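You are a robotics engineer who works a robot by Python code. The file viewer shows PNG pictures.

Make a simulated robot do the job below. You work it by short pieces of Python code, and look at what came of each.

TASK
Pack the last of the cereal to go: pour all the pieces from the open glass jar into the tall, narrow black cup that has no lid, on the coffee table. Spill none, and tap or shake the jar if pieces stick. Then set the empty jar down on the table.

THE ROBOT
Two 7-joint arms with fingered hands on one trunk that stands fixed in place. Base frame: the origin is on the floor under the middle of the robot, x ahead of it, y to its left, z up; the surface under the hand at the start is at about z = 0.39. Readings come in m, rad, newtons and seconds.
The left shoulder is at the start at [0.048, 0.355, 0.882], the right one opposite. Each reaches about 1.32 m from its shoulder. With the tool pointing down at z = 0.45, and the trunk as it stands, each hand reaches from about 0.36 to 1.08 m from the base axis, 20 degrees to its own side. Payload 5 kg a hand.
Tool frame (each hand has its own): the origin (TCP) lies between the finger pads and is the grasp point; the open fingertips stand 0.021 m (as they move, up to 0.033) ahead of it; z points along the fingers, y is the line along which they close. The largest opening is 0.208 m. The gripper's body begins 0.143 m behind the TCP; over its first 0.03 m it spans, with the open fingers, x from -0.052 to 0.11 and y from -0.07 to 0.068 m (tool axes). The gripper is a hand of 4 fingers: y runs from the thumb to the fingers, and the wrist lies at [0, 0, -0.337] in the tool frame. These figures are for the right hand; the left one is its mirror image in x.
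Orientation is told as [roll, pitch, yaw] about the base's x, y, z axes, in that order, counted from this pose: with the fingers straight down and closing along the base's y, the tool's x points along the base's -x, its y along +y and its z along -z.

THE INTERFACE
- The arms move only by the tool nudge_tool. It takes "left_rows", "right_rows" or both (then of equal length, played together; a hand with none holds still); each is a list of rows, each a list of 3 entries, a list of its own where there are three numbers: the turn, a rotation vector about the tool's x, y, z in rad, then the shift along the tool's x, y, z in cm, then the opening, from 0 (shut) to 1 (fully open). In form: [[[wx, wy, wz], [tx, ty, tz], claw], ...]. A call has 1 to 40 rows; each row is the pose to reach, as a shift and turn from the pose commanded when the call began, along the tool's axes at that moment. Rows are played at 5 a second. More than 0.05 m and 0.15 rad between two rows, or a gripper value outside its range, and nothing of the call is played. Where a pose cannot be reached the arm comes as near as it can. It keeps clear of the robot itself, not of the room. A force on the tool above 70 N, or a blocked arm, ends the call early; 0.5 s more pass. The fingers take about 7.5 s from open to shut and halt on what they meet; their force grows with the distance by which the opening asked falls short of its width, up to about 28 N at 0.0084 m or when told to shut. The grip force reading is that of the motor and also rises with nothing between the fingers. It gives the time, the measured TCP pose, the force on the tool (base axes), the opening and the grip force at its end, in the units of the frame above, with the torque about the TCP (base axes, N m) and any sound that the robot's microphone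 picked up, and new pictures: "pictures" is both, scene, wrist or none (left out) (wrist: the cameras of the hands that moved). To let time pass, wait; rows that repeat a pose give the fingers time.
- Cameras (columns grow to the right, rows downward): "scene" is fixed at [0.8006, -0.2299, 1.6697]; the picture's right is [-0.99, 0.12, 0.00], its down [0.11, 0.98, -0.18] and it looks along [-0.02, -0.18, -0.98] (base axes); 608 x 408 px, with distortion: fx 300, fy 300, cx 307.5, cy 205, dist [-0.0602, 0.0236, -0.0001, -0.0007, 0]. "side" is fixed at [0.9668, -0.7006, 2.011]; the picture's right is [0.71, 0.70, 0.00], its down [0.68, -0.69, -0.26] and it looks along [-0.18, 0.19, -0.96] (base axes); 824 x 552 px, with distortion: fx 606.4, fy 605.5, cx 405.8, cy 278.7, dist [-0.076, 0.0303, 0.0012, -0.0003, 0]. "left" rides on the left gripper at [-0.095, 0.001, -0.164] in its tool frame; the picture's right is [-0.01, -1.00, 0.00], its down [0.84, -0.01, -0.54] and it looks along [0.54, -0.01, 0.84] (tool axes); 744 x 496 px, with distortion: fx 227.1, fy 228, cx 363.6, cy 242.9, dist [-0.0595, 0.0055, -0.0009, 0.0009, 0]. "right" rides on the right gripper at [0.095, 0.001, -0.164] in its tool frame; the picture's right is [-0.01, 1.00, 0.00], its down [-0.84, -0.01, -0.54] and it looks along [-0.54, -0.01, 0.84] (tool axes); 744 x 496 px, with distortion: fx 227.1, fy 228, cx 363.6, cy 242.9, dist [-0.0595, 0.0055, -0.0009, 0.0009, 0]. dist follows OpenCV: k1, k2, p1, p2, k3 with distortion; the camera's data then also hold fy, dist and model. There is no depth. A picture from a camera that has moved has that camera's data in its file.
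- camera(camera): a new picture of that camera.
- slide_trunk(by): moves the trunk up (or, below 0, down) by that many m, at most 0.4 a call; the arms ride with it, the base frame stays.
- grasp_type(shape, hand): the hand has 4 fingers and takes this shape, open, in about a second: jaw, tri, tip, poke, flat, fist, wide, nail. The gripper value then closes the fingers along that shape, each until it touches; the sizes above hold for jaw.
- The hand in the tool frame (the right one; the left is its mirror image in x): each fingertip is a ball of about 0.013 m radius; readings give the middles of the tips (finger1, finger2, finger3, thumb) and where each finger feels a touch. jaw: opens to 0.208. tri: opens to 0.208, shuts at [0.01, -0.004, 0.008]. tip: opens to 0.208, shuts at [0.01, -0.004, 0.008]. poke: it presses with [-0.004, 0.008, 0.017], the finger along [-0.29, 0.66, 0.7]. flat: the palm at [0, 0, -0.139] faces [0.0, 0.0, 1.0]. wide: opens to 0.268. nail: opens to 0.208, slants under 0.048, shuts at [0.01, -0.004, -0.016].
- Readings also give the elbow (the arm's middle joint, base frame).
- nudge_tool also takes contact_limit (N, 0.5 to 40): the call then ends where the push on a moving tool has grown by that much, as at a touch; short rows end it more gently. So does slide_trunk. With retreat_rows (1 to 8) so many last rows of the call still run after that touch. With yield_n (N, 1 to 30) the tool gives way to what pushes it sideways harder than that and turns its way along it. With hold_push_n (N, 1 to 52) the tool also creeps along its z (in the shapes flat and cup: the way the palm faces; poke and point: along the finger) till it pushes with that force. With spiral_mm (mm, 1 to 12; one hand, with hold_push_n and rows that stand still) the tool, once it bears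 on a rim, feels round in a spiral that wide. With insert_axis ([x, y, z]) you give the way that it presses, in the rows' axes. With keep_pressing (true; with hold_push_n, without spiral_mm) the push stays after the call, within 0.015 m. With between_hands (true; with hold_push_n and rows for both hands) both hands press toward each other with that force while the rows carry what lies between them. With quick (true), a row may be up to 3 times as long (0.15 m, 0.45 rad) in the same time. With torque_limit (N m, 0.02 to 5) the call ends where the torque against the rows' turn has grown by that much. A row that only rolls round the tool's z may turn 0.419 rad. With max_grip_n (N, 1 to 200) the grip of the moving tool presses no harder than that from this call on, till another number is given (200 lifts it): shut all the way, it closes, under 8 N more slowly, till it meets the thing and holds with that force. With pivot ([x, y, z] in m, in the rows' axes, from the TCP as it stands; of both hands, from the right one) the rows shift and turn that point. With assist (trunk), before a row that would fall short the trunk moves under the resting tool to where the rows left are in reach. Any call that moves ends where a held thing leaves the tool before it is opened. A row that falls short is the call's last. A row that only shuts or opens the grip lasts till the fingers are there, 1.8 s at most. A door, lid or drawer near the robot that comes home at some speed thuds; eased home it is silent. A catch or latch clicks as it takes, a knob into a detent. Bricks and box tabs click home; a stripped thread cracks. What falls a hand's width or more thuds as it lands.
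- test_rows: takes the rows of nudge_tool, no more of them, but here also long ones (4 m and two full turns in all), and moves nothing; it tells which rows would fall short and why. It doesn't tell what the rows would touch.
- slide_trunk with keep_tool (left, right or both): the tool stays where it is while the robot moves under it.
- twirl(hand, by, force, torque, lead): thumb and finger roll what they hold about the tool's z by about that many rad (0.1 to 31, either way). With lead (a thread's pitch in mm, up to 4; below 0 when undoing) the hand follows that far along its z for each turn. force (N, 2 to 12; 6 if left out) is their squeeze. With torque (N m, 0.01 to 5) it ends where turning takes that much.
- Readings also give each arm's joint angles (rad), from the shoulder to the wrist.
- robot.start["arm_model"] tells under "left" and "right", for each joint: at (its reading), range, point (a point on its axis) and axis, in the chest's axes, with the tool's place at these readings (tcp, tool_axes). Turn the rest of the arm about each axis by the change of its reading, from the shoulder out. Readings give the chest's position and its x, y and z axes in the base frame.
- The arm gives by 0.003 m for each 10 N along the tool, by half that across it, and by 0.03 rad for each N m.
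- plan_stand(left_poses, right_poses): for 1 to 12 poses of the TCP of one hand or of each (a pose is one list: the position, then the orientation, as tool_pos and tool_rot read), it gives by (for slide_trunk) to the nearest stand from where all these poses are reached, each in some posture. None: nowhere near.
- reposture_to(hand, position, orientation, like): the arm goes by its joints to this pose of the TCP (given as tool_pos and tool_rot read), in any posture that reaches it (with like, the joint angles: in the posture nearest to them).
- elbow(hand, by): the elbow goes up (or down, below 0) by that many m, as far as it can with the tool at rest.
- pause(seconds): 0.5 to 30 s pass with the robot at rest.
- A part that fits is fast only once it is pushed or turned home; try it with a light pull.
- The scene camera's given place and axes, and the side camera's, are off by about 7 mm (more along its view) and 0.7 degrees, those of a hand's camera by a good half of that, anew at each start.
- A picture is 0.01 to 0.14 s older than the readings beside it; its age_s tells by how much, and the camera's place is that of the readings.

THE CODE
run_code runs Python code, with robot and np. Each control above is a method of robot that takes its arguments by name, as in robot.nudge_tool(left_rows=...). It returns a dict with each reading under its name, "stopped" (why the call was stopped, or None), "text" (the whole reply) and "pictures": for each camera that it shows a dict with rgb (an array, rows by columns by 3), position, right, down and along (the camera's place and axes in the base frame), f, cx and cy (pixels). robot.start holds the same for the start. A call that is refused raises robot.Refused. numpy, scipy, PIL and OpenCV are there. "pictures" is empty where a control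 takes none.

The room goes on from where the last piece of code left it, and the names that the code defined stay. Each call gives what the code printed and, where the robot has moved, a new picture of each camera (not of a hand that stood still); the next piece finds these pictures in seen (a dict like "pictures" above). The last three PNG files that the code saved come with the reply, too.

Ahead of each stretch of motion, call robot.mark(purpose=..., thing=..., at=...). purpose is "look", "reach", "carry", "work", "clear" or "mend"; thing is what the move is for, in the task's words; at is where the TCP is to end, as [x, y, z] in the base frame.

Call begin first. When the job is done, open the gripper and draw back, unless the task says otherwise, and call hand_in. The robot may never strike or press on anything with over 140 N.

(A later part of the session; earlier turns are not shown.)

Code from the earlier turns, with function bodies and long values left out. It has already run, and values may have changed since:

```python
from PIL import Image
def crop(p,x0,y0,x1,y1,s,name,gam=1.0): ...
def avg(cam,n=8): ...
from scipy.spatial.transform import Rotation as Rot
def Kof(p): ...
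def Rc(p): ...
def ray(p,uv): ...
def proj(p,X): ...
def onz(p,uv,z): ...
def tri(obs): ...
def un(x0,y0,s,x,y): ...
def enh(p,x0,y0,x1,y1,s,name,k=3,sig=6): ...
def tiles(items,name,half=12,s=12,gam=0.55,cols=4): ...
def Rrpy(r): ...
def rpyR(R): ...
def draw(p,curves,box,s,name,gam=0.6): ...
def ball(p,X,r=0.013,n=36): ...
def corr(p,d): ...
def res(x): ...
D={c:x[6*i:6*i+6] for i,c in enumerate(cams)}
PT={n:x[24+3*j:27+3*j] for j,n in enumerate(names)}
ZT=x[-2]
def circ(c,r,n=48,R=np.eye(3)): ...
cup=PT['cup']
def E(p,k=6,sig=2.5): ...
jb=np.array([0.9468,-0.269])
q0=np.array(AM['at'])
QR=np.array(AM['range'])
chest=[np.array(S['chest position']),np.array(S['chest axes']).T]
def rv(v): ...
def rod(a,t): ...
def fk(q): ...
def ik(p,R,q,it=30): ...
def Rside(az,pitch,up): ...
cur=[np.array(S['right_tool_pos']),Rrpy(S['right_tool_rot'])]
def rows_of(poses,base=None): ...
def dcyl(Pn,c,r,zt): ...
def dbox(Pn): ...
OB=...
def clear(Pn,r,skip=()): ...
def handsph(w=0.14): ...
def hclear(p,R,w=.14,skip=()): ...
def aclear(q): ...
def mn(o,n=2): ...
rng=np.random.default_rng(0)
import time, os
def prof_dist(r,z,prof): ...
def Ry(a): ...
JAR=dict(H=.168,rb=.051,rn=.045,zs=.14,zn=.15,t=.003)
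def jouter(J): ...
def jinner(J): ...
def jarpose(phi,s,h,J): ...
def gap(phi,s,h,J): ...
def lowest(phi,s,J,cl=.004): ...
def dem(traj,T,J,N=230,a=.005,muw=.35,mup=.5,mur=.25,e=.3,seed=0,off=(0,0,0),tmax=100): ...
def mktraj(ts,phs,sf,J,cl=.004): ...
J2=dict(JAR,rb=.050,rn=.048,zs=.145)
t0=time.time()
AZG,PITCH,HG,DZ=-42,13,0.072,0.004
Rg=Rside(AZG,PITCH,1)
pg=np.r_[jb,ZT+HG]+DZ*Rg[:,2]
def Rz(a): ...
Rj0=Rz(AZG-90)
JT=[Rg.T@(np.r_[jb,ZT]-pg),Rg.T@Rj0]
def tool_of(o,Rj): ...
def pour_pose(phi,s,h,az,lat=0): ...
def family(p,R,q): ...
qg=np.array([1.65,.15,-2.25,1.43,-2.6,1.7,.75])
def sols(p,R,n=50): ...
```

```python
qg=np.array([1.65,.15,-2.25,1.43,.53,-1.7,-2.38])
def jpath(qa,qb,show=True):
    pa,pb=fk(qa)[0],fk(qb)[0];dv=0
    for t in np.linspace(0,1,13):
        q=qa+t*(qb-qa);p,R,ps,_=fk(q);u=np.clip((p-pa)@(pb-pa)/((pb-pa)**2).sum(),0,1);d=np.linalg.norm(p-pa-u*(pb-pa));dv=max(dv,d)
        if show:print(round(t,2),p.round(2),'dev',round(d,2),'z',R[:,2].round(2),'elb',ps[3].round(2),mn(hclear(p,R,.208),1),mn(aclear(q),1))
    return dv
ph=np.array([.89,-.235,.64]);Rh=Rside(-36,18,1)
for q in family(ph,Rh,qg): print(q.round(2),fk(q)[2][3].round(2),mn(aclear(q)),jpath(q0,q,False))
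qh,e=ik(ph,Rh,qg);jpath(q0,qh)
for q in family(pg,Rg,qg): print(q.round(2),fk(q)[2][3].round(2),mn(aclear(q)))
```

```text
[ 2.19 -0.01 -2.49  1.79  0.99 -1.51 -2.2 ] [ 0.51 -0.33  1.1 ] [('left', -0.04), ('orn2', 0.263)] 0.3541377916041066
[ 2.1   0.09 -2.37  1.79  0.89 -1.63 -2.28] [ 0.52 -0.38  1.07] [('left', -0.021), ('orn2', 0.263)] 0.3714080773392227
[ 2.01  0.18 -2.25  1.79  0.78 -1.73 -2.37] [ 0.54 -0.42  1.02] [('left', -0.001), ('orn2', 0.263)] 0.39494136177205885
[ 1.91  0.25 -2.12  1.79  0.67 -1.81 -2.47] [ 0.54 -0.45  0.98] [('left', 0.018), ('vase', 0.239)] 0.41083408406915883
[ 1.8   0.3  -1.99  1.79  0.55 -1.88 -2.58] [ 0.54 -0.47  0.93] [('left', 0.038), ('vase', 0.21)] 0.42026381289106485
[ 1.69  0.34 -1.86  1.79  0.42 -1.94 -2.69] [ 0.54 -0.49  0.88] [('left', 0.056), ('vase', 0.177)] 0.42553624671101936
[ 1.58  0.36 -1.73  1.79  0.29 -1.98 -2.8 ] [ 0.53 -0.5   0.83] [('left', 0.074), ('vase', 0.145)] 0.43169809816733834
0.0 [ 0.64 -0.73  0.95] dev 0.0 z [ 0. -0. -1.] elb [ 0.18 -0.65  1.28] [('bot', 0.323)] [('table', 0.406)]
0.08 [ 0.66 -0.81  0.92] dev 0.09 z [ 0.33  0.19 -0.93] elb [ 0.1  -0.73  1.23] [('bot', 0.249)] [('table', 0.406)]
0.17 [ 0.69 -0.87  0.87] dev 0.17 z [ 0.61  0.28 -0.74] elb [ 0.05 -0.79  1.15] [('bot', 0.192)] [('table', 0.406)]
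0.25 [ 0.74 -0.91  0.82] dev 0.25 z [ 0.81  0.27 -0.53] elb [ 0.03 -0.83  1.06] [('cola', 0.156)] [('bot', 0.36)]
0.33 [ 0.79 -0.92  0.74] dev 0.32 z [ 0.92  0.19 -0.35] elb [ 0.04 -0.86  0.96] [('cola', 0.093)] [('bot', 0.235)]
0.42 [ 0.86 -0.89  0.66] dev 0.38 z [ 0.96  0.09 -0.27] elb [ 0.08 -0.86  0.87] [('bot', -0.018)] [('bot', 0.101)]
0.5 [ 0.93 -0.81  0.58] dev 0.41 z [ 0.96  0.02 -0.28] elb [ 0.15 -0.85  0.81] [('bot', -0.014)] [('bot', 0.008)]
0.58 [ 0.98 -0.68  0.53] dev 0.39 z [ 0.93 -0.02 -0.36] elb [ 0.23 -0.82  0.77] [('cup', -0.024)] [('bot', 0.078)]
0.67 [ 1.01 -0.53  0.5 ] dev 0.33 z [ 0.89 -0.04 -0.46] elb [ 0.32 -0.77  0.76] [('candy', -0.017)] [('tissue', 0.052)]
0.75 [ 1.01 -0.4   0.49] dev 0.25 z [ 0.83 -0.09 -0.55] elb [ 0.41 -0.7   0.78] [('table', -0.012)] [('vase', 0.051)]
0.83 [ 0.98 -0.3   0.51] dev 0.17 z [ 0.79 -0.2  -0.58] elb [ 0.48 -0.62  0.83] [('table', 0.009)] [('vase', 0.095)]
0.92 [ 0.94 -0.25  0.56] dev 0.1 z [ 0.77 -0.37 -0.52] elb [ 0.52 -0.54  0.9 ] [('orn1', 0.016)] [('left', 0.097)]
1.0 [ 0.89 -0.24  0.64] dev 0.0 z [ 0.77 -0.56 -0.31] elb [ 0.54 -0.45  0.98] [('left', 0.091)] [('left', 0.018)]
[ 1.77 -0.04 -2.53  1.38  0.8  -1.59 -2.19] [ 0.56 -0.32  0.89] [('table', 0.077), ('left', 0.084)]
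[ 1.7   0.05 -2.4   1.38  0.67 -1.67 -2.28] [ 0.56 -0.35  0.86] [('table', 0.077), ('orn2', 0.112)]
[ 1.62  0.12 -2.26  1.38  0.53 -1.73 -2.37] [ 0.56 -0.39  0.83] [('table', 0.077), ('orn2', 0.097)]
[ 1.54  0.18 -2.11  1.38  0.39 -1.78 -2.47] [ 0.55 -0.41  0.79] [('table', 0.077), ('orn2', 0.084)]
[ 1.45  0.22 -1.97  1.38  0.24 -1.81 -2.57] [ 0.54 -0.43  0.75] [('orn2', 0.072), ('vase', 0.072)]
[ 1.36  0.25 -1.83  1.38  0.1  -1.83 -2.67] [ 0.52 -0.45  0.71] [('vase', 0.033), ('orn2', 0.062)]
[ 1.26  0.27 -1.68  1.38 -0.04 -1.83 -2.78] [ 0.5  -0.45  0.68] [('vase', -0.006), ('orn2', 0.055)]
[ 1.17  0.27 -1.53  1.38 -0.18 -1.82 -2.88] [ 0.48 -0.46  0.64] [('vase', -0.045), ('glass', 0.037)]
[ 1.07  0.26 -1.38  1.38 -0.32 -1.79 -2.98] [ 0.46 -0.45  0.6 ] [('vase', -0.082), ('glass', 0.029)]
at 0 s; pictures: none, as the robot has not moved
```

```python
from scipy.optimize import minimize
pa=fk(q0)[0];tt=np.linspace(0,1,11)
def pathinfo(qb):
    F=[fk(q0+t*(qb-q0)) for t in tt];Pn=np.array([f[0] for f in F]);pb=Pn[-1]
    u=np.clip((Pn-pa)@(pb-pa)/((pb-pa)**2).sum(),0,1);dv=np.linalg.norm(Pn-pa-u[:,None]*(pb-pa),axis=1).max()
    return F,Pn,dv,min(pa[2],pb[2])-Pn[:,2].min()
def cost(qb):
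    F,Pn,dv,sink=pathinfo(qb);pb,Rb=F[-1][:2]
    L=np.linalg.norm(np.diff(Pn,axis=0),axis=1).sum()+np.linalg.norm(ph-pb)
    ang=Rot.from_matrix(Rb.T@Rh).magnitude();wz=min(f[2][5][2] for f in F)
    pen=lambda v:max(v,0)**2
    return L+.25*ang+.03*np.linalg.norm(qb-qh)+300*(pen(dv-.17)+pen(sink-.03)+pen(.84-pb[2])+pen(.8-wz)+pen(pb[1]+.38))+20*(pen(qb[1]-1.15)+pen(qb[5]+.6)+pen(-2.3-qb[2]))
best=[]
for i in range(5):
    qi=np.array([1.9,.9,-1.7,1.8,.3,-1.0,-2.4])+rng.normal(0,.2,7)
    r=minimize(cost,qi,method='L-BFGS-B',bounds=[(a+.25,b-.25) for a,b in QR],options=dict(maxiter=60));best.append((r.fun,r.x))
    F,Pn,dv,sink=pathinfo(r.x);print(round(r.fun,3),r.x.round(2),Pn[-1],dv,sink,Rot.from_matrix(F[-1][1].T@Rh).magnitude())
qm=min(best,key=lambda b:b[0])[1];jpath(q0,qm);print(fk(qm)[1])
```

```text
1.059 [ 0.62  1.16 -0.47  2.26 -0.1  -1.05 -2.75] [ 0.8416 -0.5532  0.8391] 0.09691955799919112 0.0 0.8435687848052281
1.059 [ 0.62  1.16 -0.47  2.26 -0.1  -1.05 -2.75] [ 0.8416 -0.5532  0.8391] 0.0969196325020453 0.0 0.8435691587564711
1.059 [ 0.62  1.16 -0.47  2.26 -0.1  -1.05 -2.75] [ 0.8416 -0.5532  0.8391] 0.09691525095174573 0.0 0.843568547685597
1.059 [ 0.62  1.16 -0.47  2.26 -0.1  -1.05 -2.75] [ 0.8416 -0.5532  0.8391] 0.09691916311445076 0.0 0.8435697404428748
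1.059 [ 0.62  1.16 -0.47  2.26 -0.1  -1.05 -2.75] [ 0.8416 -0.5532  0.8391] 0.09692313896453149 0.0 0.8435598347342116
0.0 [ 0.64 -0.73  0.95] dev 0.0 z [ 0. -0. -1.] elb [ 0.18 -0.65  1.28] [('bot', 0.323)] [('table', 0.406)]
0.08 [ 0.68 -0.74  0.91] dev 0.04 z [ 0.19  0.13 -0.97] elb [ 0.14 -0.7   1.25] [('bot', 0.26)] [('table', 0.406)]
0.17 [ 0.71 -0.73  0.88] dev 0.07 z [ 0.38  0.24 -0.89] elb [ 0.12 -0.74  1.21] [('bot', 0.224)] [('table', 0.406)]
0.25 [ 0.75 -0.72  0.87] dev 0.08 z [ 0.55  0.32 -0.77] elb [ 0.1  -0.77  1.17] [('bot', 0.233)] [('table', 0.406)]
0.33 [ 0.78 -0.71  0.86] dev 0.09 z [ 0.7   0.37 -0.61] elb [ 0.08 -0.81  1.12] [('bot', 0.25)] [('bot', 0.392)]
0.42 [ 0.81 -0.7   0.86] dev 0.09 z [ 0.81  0.38 -0.44] elb [ 0.07 -0.83  1.07] [('bot', 0.218)] [('bot', 0.338)]
0.5 [ 0.83 -0.69  0.87] dev 0.1 z [ 0.9   0.35 -0.27] elb [ 0.07 -0.85  1.01] [('cup', 0.197)] [('bot', 0.29)]
0.58 [ 0.85 -0.67  0.87] dev 0.1 z [ 0.95  0.29 -0.12] elb [ 0.07 -0.86  0.96] [('cup', 0.165)] [('bot', 0.253)]
0.67 [ 0.86 -0.66  0.87] dev 0.09 z [ 0.98  0.19 -0.  ] elb [ 0.08 -0.86  0.9 ] [('cup', 0.15)] [('bot', 0.233)]
0.75 [ 0.86 -0.64  0.87] dev 0.08 z [0.99 0.09 0.07] elb [ 0.1  -0.86  0.85] [('cup', 0.144)] [('vase', 0.225)]
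0.83 [ 0.86 -0.62  0.86] dev 0.07 z [ 1.   -0.02  0.09] elb [ 0.12 -0.85  0.79] [('cup', 0.152)] [('vase', 0.186)]
0.92 [ 0.86 -0.59  0.85] dev 0.04 z [ 0.99 -0.11  0.08] elb [ 0.15 -0.84  0.75] [('cup', 0.158)] [('vase', 0.167)]
1.0 [ 0.84 -0.55  0.84] dev 0.0 z [ 0.98 -0.17  0.03] elb [ 0.19 -0.81  0.71] [('vase', 0.168)] [('vase', 0.14)]
[[-0.132  -0.1153  0.9845]
 [-0.6348 -0.753  -0.1733]
 [ 0.7613 -0.6479  0.0262]]
at 0 s; pictures: none, as the robot has not moved
```

```python
for ez in (.82,.88,.94):
    f2=lambda qb:cost(qb)+300*max(ez-fk(qb)[2][3][2],0)**2
    r=minimize(f2,np.array([1.9,.9,-1.7,1.8,.3,-1.0,-2.4]),method='L-BFGS-B',bounds=[(a+.2,b-.2) for a,b in QR],options=dict(maxiter=80))
    F,Pn,dv,sink=pathinfo(r.x);print(ez,round(r.fun,3),r.x.round(2),Pn[-1],dv,sink,Rot.from_matrix(F[-1][1].T@Rh).magnitude())
    if ez==.88: qm=r.x
jpath(q0,qm);print(fk(qm)[1])
```

```text
0.82 1.059 [ 1.34  1.16 -1.14  2.31  0.23 -1.33 -2.8 ] [ 0.8353 -0.4603  0.8393] 0.17130008207639513 0.0 0.6520232143795801
0.88 1.084 [ 1.64  1.16 -1.41  2.31  0.4  -1.25 -2.8 ] [ 0.8321 -0.411   0.8394] 0.1726753163577366 0.0 0.6657954452075623
0.94 1.104 [ 1.94  1.16 -1.7   2.31  0.52 -1.21 -2.8 ] [ 0.8232 -0.4049  0.8394] 0.17277443238929147 0.0 0.627500976772641
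0.0 [ 0.64 -0.73  0.95] dev 0.0 z [ 0. -0. -1.] elb [ 0.18 -0.65  1.28] [('bot', 0.323)] [('table', 0.406)]
0.08 [ 0.66 -0.76  0.94] dev 0.04 z [ 0.25  0.14 -0.96] elb [ 0.11 -0.7   1.26] [('bot', 0.279)] [('table', 0.406)]
0.17 [ 0.68 -0.78  0.93] dev 0.07 z [ 0.49  0.25 -0.84] elb [ 0.06 -0.74  1.22] [('bot', 0.261)] [('table', 0.406)]
0.25 [ 0.71 -0.79  0.92] dev 0.1 z [ 0.69  0.31 -0.66] elb [ 0.02 -0.78  1.17] [('bot', 0.271)] [('table', 0.406)]
0.33 [ 0.74 -0.8   0.92] dev 0.12 z [ 0.83  0.32 -0.46] elb [-0.   -0.81  1.11] [('bot', 0.273)] [('table', 0.406)]
0.42 [ 0.77 -0.79  0.92] dev 0.15 z [ 0.92  0.28 -0.27] elb [-0.01 -0.83  1.05] [('bot', 0.239)] [('bot', 0.363)]
0.5 [ 0.8  -0.78  0.91] dev 0.16 z [ 0.97  0.21 -0.13] elb [ 0.   -0.85  0.99] [('bot', 0.21)] [('bot', 0.307)]
0.58 [ 0.83 -0.75  0.9 ] dev 0.17 z [ 0.99  0.13 -0.04] elb [ 0.03 -0.86  0.94] [('cup', 0.196)] [('bot', 0.267)]
0.67 [ 0.85 -0.7   0.89] dev 0.17 z [ 1.    0.06 -0.02] elb [ 0.07 -0.87  0.9 ] [('cup', 0.168)] [('bot', 0.256)]
0.75 [ 0.87 -0.64  0.87] dev 0.15 z [ 1.    0.01 -0.04] elb [ 0.12 -0.86  0.87] [('cup', 0.16)] [('vase', 0.249)]
0.83 [ 0.87 -0.56  0.86] dev 0.11 z [ 0.99 -0.01 -0.11] elb [ 0.17 -0.85  0.85] [('cup', 0.178)] [('vase', 0.237)]
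0.92 [ 0.86 -0.48  0.85] dev 0.06 z [ 0.98 -0.02 -0.19] elb [ 0.23 -0.83  0.86] [('tissue', 0.195)] [('vase', 0.23)]
1.0 [ 0.83 -0.41  0.84] dev 0.0 z [ 0.96 -0.05 -0.27] elb [ 0.28 -0.81  0.88] [('left', 0.149)] [('left', 0.219)]
[[ 0.2026 -0.1808  0.9624]
 [-0.5283 -0.8477 -0.048 ]
 [ 0.8246 -0.4987 -0.2673]]
at 0 s; pictures: none, as the robot has not moved
```

```python
pm,Rm=fk(qm)[:2]
def upd(r,show=True):
    global last
    last=r
    if 'chest position' in r: chest[0]=np.array(r['chest position']);chest[1]=np.array(r['chest axes']).T
    if show: print('\n'.join(l for l in r['text'].split('\n') if not l.startswith('left_')))
robot.mark(purpose='reach',thing='open glass jar',at=pg.tolist())
r=robot.reposture_to(hand='right',position=pm.tolist(),orientation=rpyR(Rm).tolist(),like=qm.tolist())
upd(r);cur[:]=[pm,Rm];print(pm,rpyR(Rm))
```

```text
time: 8.0
right_tool_pos: [0.8315, -0.4106, 0.8395]
right_tool_rot: [-1.086, 0.971, 1.931]
right_ft_force: [-0.6, 0.6, 0.0]
right_moment: [0.0, -0.02, -0.01]
right_width: 0.2077
right_grasp_force: 0.0
right_shape: jaw
right_fingertips: [[0.0294, 0.1169, 0.0082], [-0.0287, 0.1171, 0.0079], [-0.0288, -0.1172, 0.008], [0.029, -0.1166, 0.0083]]
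right_joint angles: [1.6, 1.155, -1.363, 2.316, 0.389, -1.26, -2.815]
right_elbow: [0.2872, -0.8057, 0.8711]
trunk travel left (down, up): [-0.262, 0.359]
chest position: [0.0281, 0.0006, 0.884]
chest axes: [[0.9938, 0.0, -0.1108], [0.0, 1.0, 0.0], [0.1108, 0.0, 0.9938]]
[ 0.8321 -0.411   0.8394] [-1.0788  0.9694  1.9371]
at 8 s; pictures: scene, right, side
```

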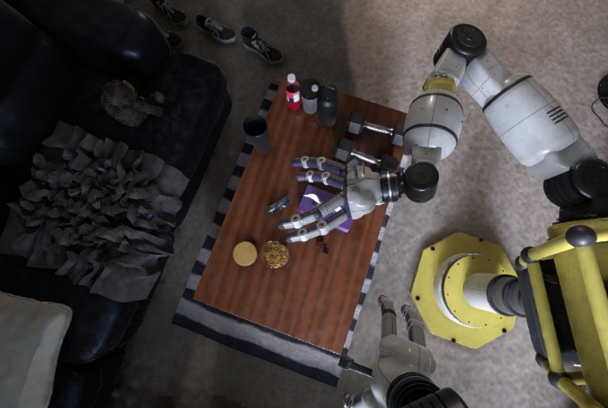

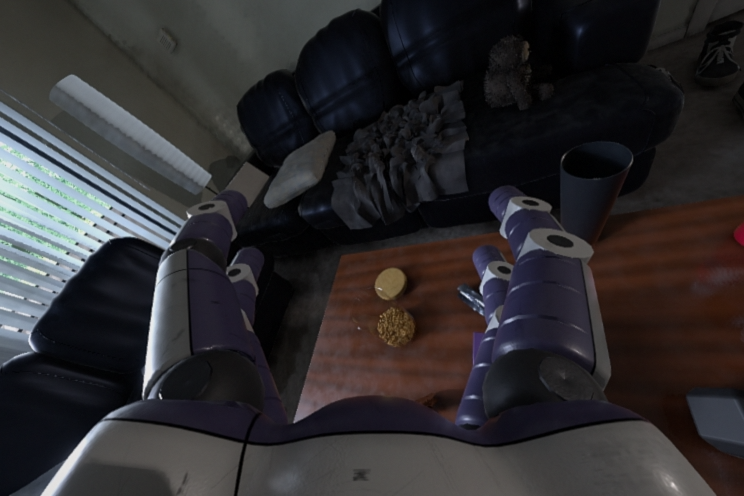

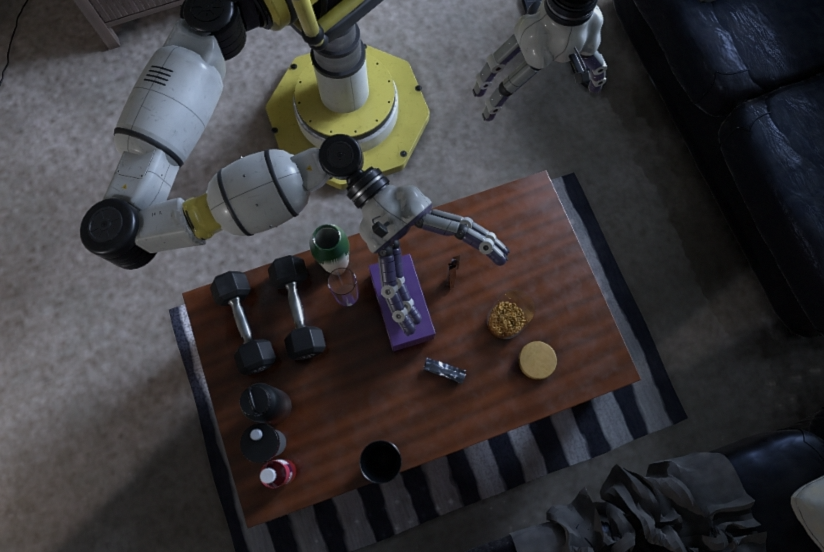

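```python
W1raw=avg('right',16);W1=corr(W1raw,D['right'])
cs=[circ(cup,0.047),circ([cup[0],cup[1],ZT],0.035)]+[circ([*jb,ZT+z],r,30) for z,r in [(0.003,0.05),(0.145,0.05),(0.17,0.044)]]+[circ(PT['lid'],.05),PT['c2'][None]]
Image.fromarray(np.hstack([draw(W1,cs,(325,245,425,365),7,None,.5),draw(W1,cs,(545,130,645,250),7,None,.4)])).save('a.png')
_=draw(E(W1,10),[],(340,280,430,360),11,'b.png',1)
from scipy.interpolate import CubicSpline
from scipy.spatial.transform import Slerp
def ease(t): return t*t*(3-2*t)
def bez(Ps,t):
    Ps=[np.array(p,float) for p in Ps]
    while len(Ps)>1: Ps=[a+(b-a)*t for a,b in zip(Ps,Ps[1:])]
    return Ps[0]
def sl(Ra,Rb,t): return Ra@rv(Rot.from_matrix(Ra.T@Rb).as_rotvec()*t)
def check(poses,q=None,every=1,skip=()):
    q=np.array(last['right_joint angles']) if q is None else q;pp,RR=cur
    for i,(p,R,g) in enumerate(poses):
        q,e=ik(p,R,q)
        if i%every==0 or i==len(poses)-1: print(i,p.round(3),round(np.linalg.norm(p-pp),3),round(Rot.from_matrix(RR.T@R).magnitude(),2),q.round(2),round(e,3),fk(q)[2][3].round(2),mn(hclear(p,R,g*.208 if g>0 else .102,skip),1),mn(aclear(q),1))
        pp,RR=p,R
    return q
ph=pg-0.085*np.array([np.cos(np.radians(AZG)),np.sin(np.radians(AZG)),0])+[0,0,.125];Rh=Rside(-38,16,1);print(ph)
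n=15
poses=[(bez([cur[0],cur[0]+[.02,.09,-.08],ph+[-.01,0,.1],ph],ease(t)),sl(cur[1],Rh,ease(t)),1-.27*t) for t in np.arange(1,n+1)/n]
check(poses)
print(robot.test_rows(right_rows=rows_of(poses+[(pg,Rg,.7)]))['text'])
```

```text
[ 0.8865 -0.2147  0.5818]
0 [ 0.833 -0.408  0.836] 0.005 0.01 [ 1.6   1.15 -1.37  2.31  0.39 -1.27 -2.82] 0.0 [ 0.29 -0.8   0.87] [('left', 0.147)] [('left', 0.213)]
1 [ 0.835 -0.398  0.828] 0.013 0.02 [ 1.6   1.11 -1.38  2.31  0.37 -1.32 -2.81] 0.0 [ 0.31 -0.79  0.87] [('left', 0.141)] [('left', 0.196)]
2 [ 0.838 -0.383  0.814] 0.02 0.04 [ 1.59  1.05 -1.4   2.3   0.34 -1.4  -2.81] 0.0 [ 0.33 -0.78  0.86] [('left', 0.134)] [('left', 0.171)]
3 [ 0.843 -0.363  0.797] 0.026 0.05 [ 1.58  0.97 -1.43  2.28  0.3  -1.49 -2.8 ] 0.0 [ 0.36 -0.76  0.86] [('left', 0.129)] [('left', 0.138)]
4 [ 0.848 -0.34   0.777] 0.031 0.06 [ 1.58  0.88 -1.46  2.25  0.27 -1.59 -2.8 ] 0.0 [ 0.4  -0.73  0.85] [('left', 0.101)] [('left', 0.101)]
5 [ 0.854 -0.315  0.755] 0.034 0.06 [ 1.57  0.79 -1.49  2.2   0.24 -1.68 -2.8 ] 0.0 [ 0.43 -0.69  0.84] [('left', 0.065)] [('left', 0.065)]
6 [ 0.86  -0.291  0.731] 0.035 0.07 [ 1.55  0.69 -1.53  2.14  0.21 -1.77 -2.8 ] 0.0 [ 0.46 -0.65  0.83] [('left', 0.039)] [('left', 0.039)]
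7 [ 0.866 -0.268  0.705] 0.034 0.07 [ 1.54  0.6  -1.57  2.07  0.19 -1.84 -2.8 ] 0.0 [ 0.49 -0.61  0.82] [('left', 0.034)] [('left', 0.034)]
8 [ 0.871 -0.249  0.68 ] 0.032 0.07 [ 1.52  0.52 -1.6   1.99  0.18 -1.9  -2.8 ] 0.0 [ 0.5  -0.57  0.81] [('left', 0.051)] [('left', 0.051)]
9 [ 0.876 -0.234  0.656] 0.029 0.06 [ 1.51  0.45 -1.63  1.92  0.17 -1.94 -2.8 ] 0.0 [ 0.52 -0.54  0.8 ] [('left', 0.077)] [('left', 0.077)]
10 [ 0.88  -0.224  0.633] 0.025 0.06 [ 1.49  0.39 -1.65  1.84  0.16 -1.97 -2.8 ] 0.0 [ 0.52 -0.51  0.79] [('orn2', 0.093)] [('left', 0.101)]
11 [ 0.883 -0.218  0.612] 0.021 0.05 [ 1.47  0.35 -1.67  1.78  0.16 -1.99 -2.8 ] 0.0 [ 0.53 -0.49  0.78] [('orn2', 0.077)] [('vase', 0.095)]
12 [ 0.885 -0.215  0.596] 0.016 0.04 [ 1.46  0.32 -1.69  1.73  0.15 -2.   -2.81] 0.0 [ 0.53 -0.48  0.77] [('orn2', 0.064)] [('vase', 0.087)]
13 [ 0.886 -0.215  0.586] 0.011 0.02 [ 1.46  0.3  -1.7   1.7   0.16 -2.01 -2.8 ] 0.004 [ 0.53 -0.47  0.77] [('orn2', 0.056)] [('vase', 0.084)]
14 [ 0.887 -0.215  0.582] 0.004 0.01 [ 1.46  0.3  -1.71  1.69  0.16 -2.01 -2.8 ] 0.005 [ 0.53 -0.47  0.77] [('orn2', 0.053)] [('vase', 0.084)]
every row is in reach
right fingertips at the last pose, as now bent (base frame): [[0.882, -0.368, 0.483], [0.872, -0.359, 0.427], [1.029, -0.185, 0.427], [1.039, -0.194, 0.483]]
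at 8 s; pictures: scene, side, a.png, b.png
```

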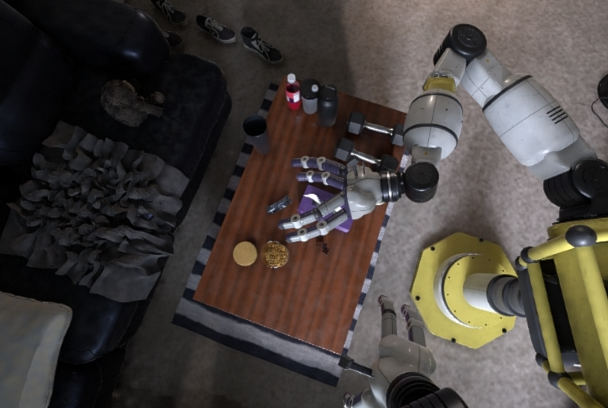

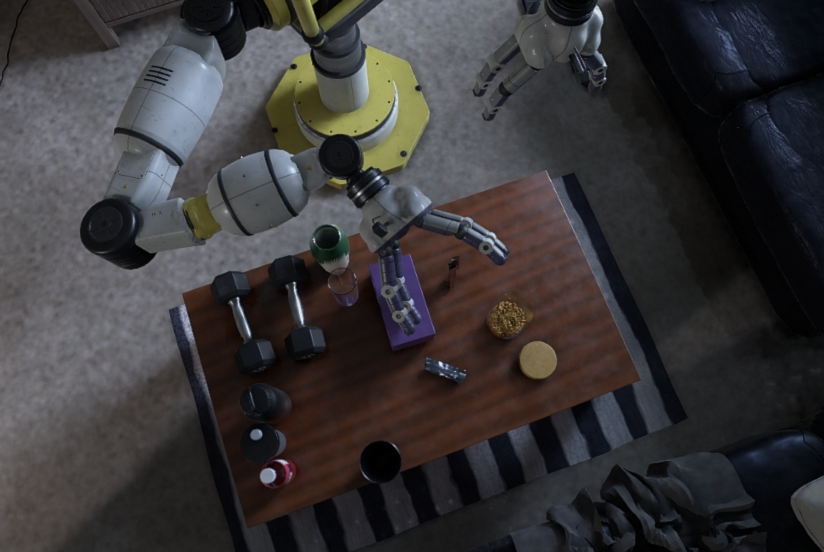

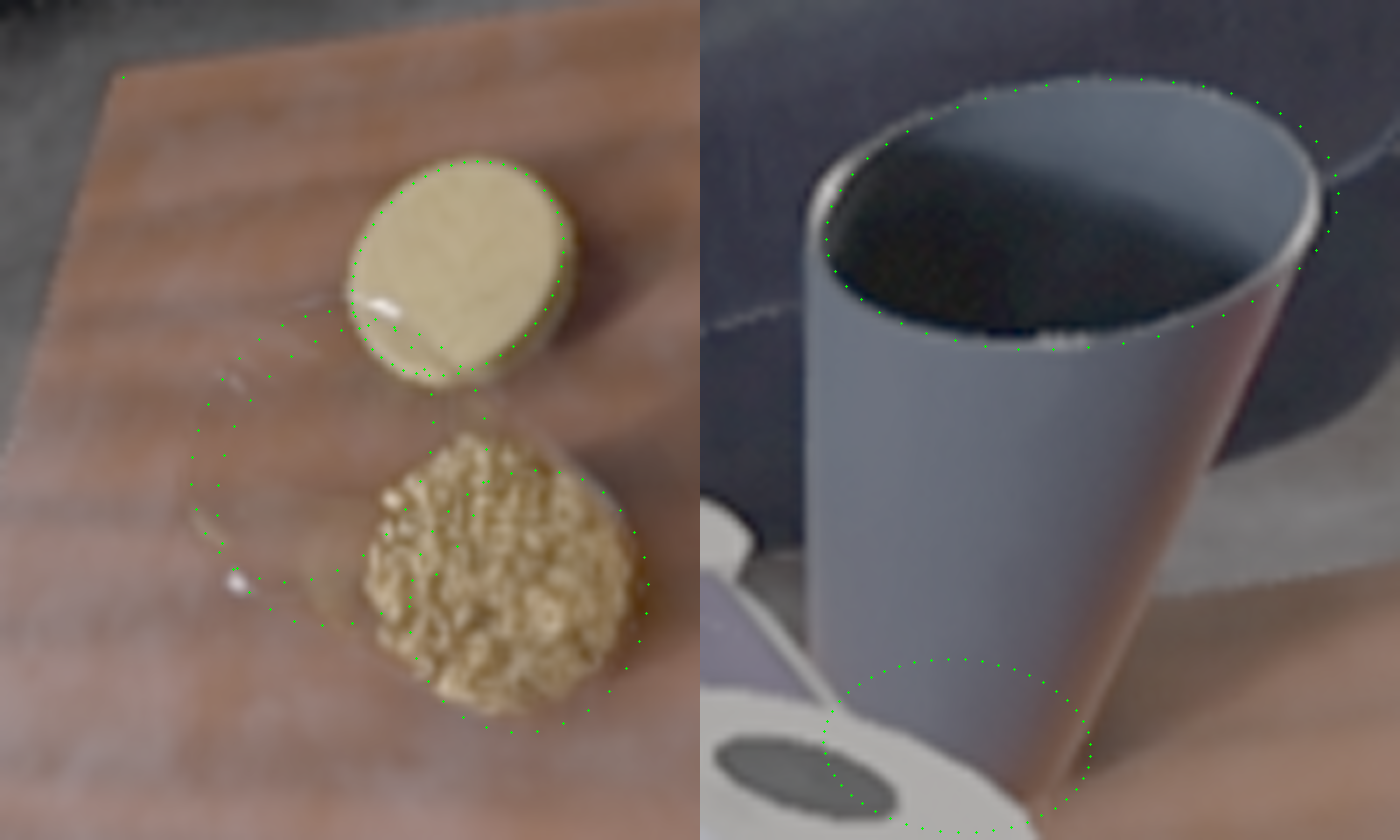

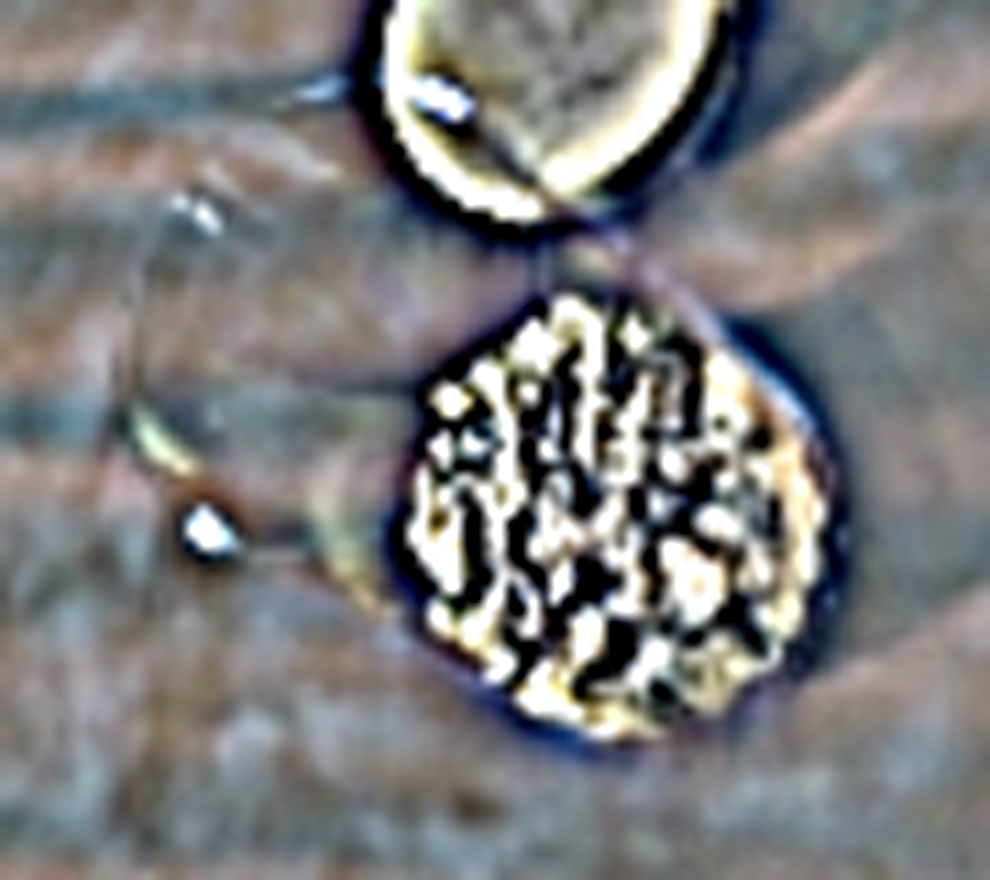

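```python
OB['jar']=(tuple(jb),.053,ZT+.172)
ph=pg-0.07*np.array([np.cos(np.radians(AZG)),np.sin(np.radians(AZG)),0])+[0,0,.105];Rh=Rside(-36,16,1)
n=15
poses=[(bez([cur[0],cur[0]+[.02,.07,-.09],ph+[-.005,-.015,.09],ph],ease(t)),sl(cur[1],Rh,ease(t)),1-.27*t) for t in np.arange(1,n+1)/n]
check(poses,every=2)
def go(poses,show=True,**kw):
    r=robot.nudge_tool(right_rows=rows_of(poses),**kw);upd(r,show)
    if r['stopped']: print('STOPPED',r['stopped']);cur[:]=[np.array(r['right_tool_pos']),Rrpy(r['right_tool_rot'])]
    else: cur[:]=[poses[-1][0].copy(),poses[-1][1].copy()]
    if show: print('err',np.array(r['right_tool_pos'])-poses[-1][0],Rot.from_matrix(Rrpy(r['right_tool_rot'])@poses[-1][1].T).as_rotvec())
    return r
t=robot.test_rows(right_rows=rows_of(poses))['text'];print(t)
if 'every row' in t: r=go(poses)
```

```text
0 [ 0.833 -0.408  0.836] 0.004 0.01 [ 1.6   1.15 -1.37  2.31  0.39 -1.27 -2.82] 0.0 [ 0.29 -0.8   0.87] [('left', 0.148)] [('left', 0.214)]
2 [ 0.839 -0.388  0.811] 0.02 0.04 [ 1.58  1.06 -1.4   2.3   0.33 -1.38 -2.81] 0.0 [ 0.33 -0.78  0.86] [('left', 0.14)] [('left', 0.177)]
4 [ 0.851 -0.352  0.768] 0.031 0.06 [ 1.56  0.92 -1.46  2.25  0.25 -1.54 -2.8 ] 0.0 [ 0.39 -0.74  0.84] [('left', 0.115)] [('left', 0.115)]
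6 [ 0.867 -0.308  0.715] 0.036 0.07 [ 1.53  0.73 -1.54  2.14  0.18 -1.71 -2.8 ] 0.0 [ 0.45 -0.67  0.82] [('left', 0.062)] [('left', 0.062)]
8 [ 0.882 -0.268  0.659] 0.034 0.07 [ 1.49  0.56 -1.61  1.99  0.14 -1.83 -2.8 ] 0.0 [ 0.49 -0.6   0.8 ] [('left', 0.074)] [('left', 0.074)]
10 [ 0.892 -0.24   0.61 ] 0.026 0.06 [ 1.46  0.43 -1.66  1.84  0.12 -1.9  -2.81] 0.0 [ 0.51 -0.53  0.77] [('jar', 0.051)] [('vase', 0.088)]
12 [ 0.897 -0.228  0.575] 0.016 0.04 [ 1.43  0.35 -1.69  1.73  0.11 -1.94 -2.82] 0.0 [ 0.52 -0.5   0.76] [('jar', 0.042)] [('vase', 0.074)]
14 [ 0.898 -0.225  0.562] 0.004 0.01 [ 1.42  0.33 -1.7   1.69  0.11 -1.95 -2.82] 0.0 [ 0.52 -0.48  0.75] [('orn2', 0.036)] [('vase', 0.067)]
every row is in reach
right fingertips at the last pose, as now bent (base frame): [[0.842, -0.329, 0.587], [0.829, -0.319, 0.532], [0.966, -0.13, 0.532], [0.979, -0.139, 0.587]]
time: 11.4
right_tool_pos: [0.898, -0.2258, 0.5624]
right_tool_rot: [0.003, 1.295, 2.515]
right_ft_force: [-0.1, -0.1, 0.4]
right_moment: [-0.04, -0.02, -0.02]
right_width: 0.15
right_grasp_force: 0.1
right_shape: jaw
right_fingertips: [[0.0289, 0.0892, 0.0083], [-0.0292, 0.0884, 0.0079], [-0.0293, -0.0882, 0.0083], [0.029, -0.0876, 0.0084]]
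right_joint angles: [1.653, 0.258, -2.002, 1.686, 0.403, -1.89, -2.559]
right_elbow: [0.5488, -0.4524, 0.8544]
right joints allow a turn about the tool's z of: [6.283, -0.873]
trunk travel left (down, up): [-0.262, 0.359]
chest position: [0.0278, 0.0013, 0.8859]
chest axes: [[0.994, 0.0, -0.1097], [0.0, 1.0, 0.0], [0.1097, 0.0, 0.994]]
err [ 0.0003 -0.001   0.0006] [-0.0027 -0.0023 -0.0012]
at 11 s; pictures: scene, right, side
```

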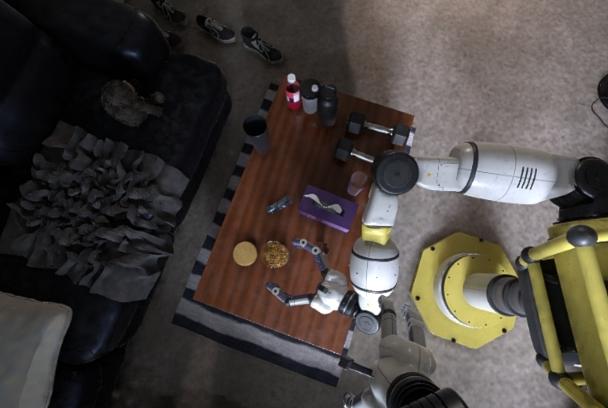

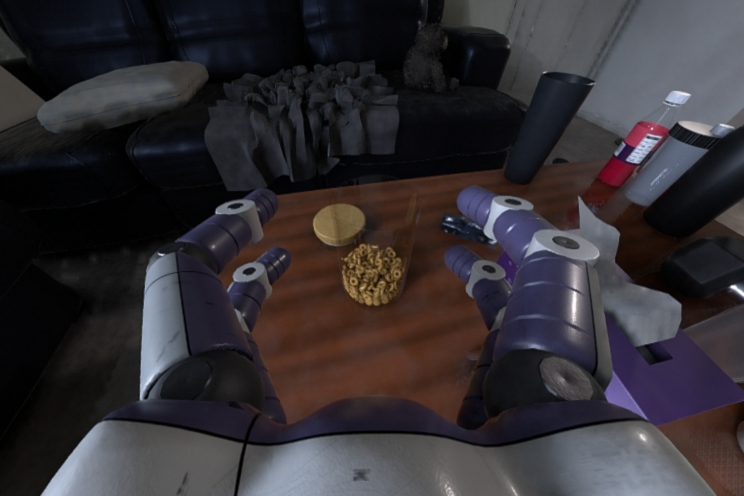

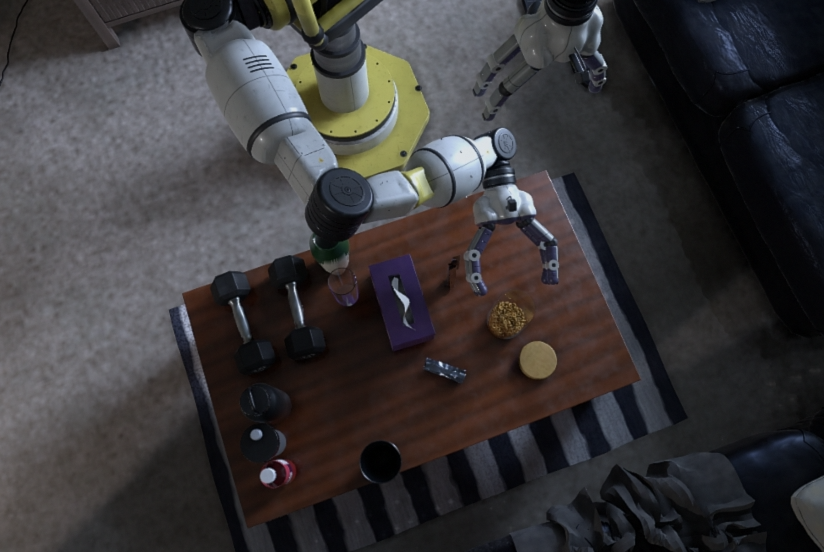

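```python
W2raw=avg('right',30);W2=corr(W2raw,D['right']);S2=avg('side',6);SC2=avg('scene',6);R2=last
cs=[circ(cup,0.047),circ([cup[0],cup[1],ZT],0.035)]+[circ([*jb,ZT+z],r,40) for z,r in [(0.003,0.05),(0.145,0.05),(0.17,0.044)]]+[circ(PT['lid'],.05),PT['c2'][None]]
Image.fromarray(np.hstack([draw(W2,cs,(305,160,435,315),6,None,.5),draw(W2,cs,(495,50,605,205),6,None,.4)])).save('a.png')
_=draw(E(W2,12),[],(305,160,435,315),8,'b.png',1)
_=draw(W2,[],(305,160,435,315),8,'c.png',.55)
```

```text
at 11 s; pictures: a.png, b.png, c.png
```

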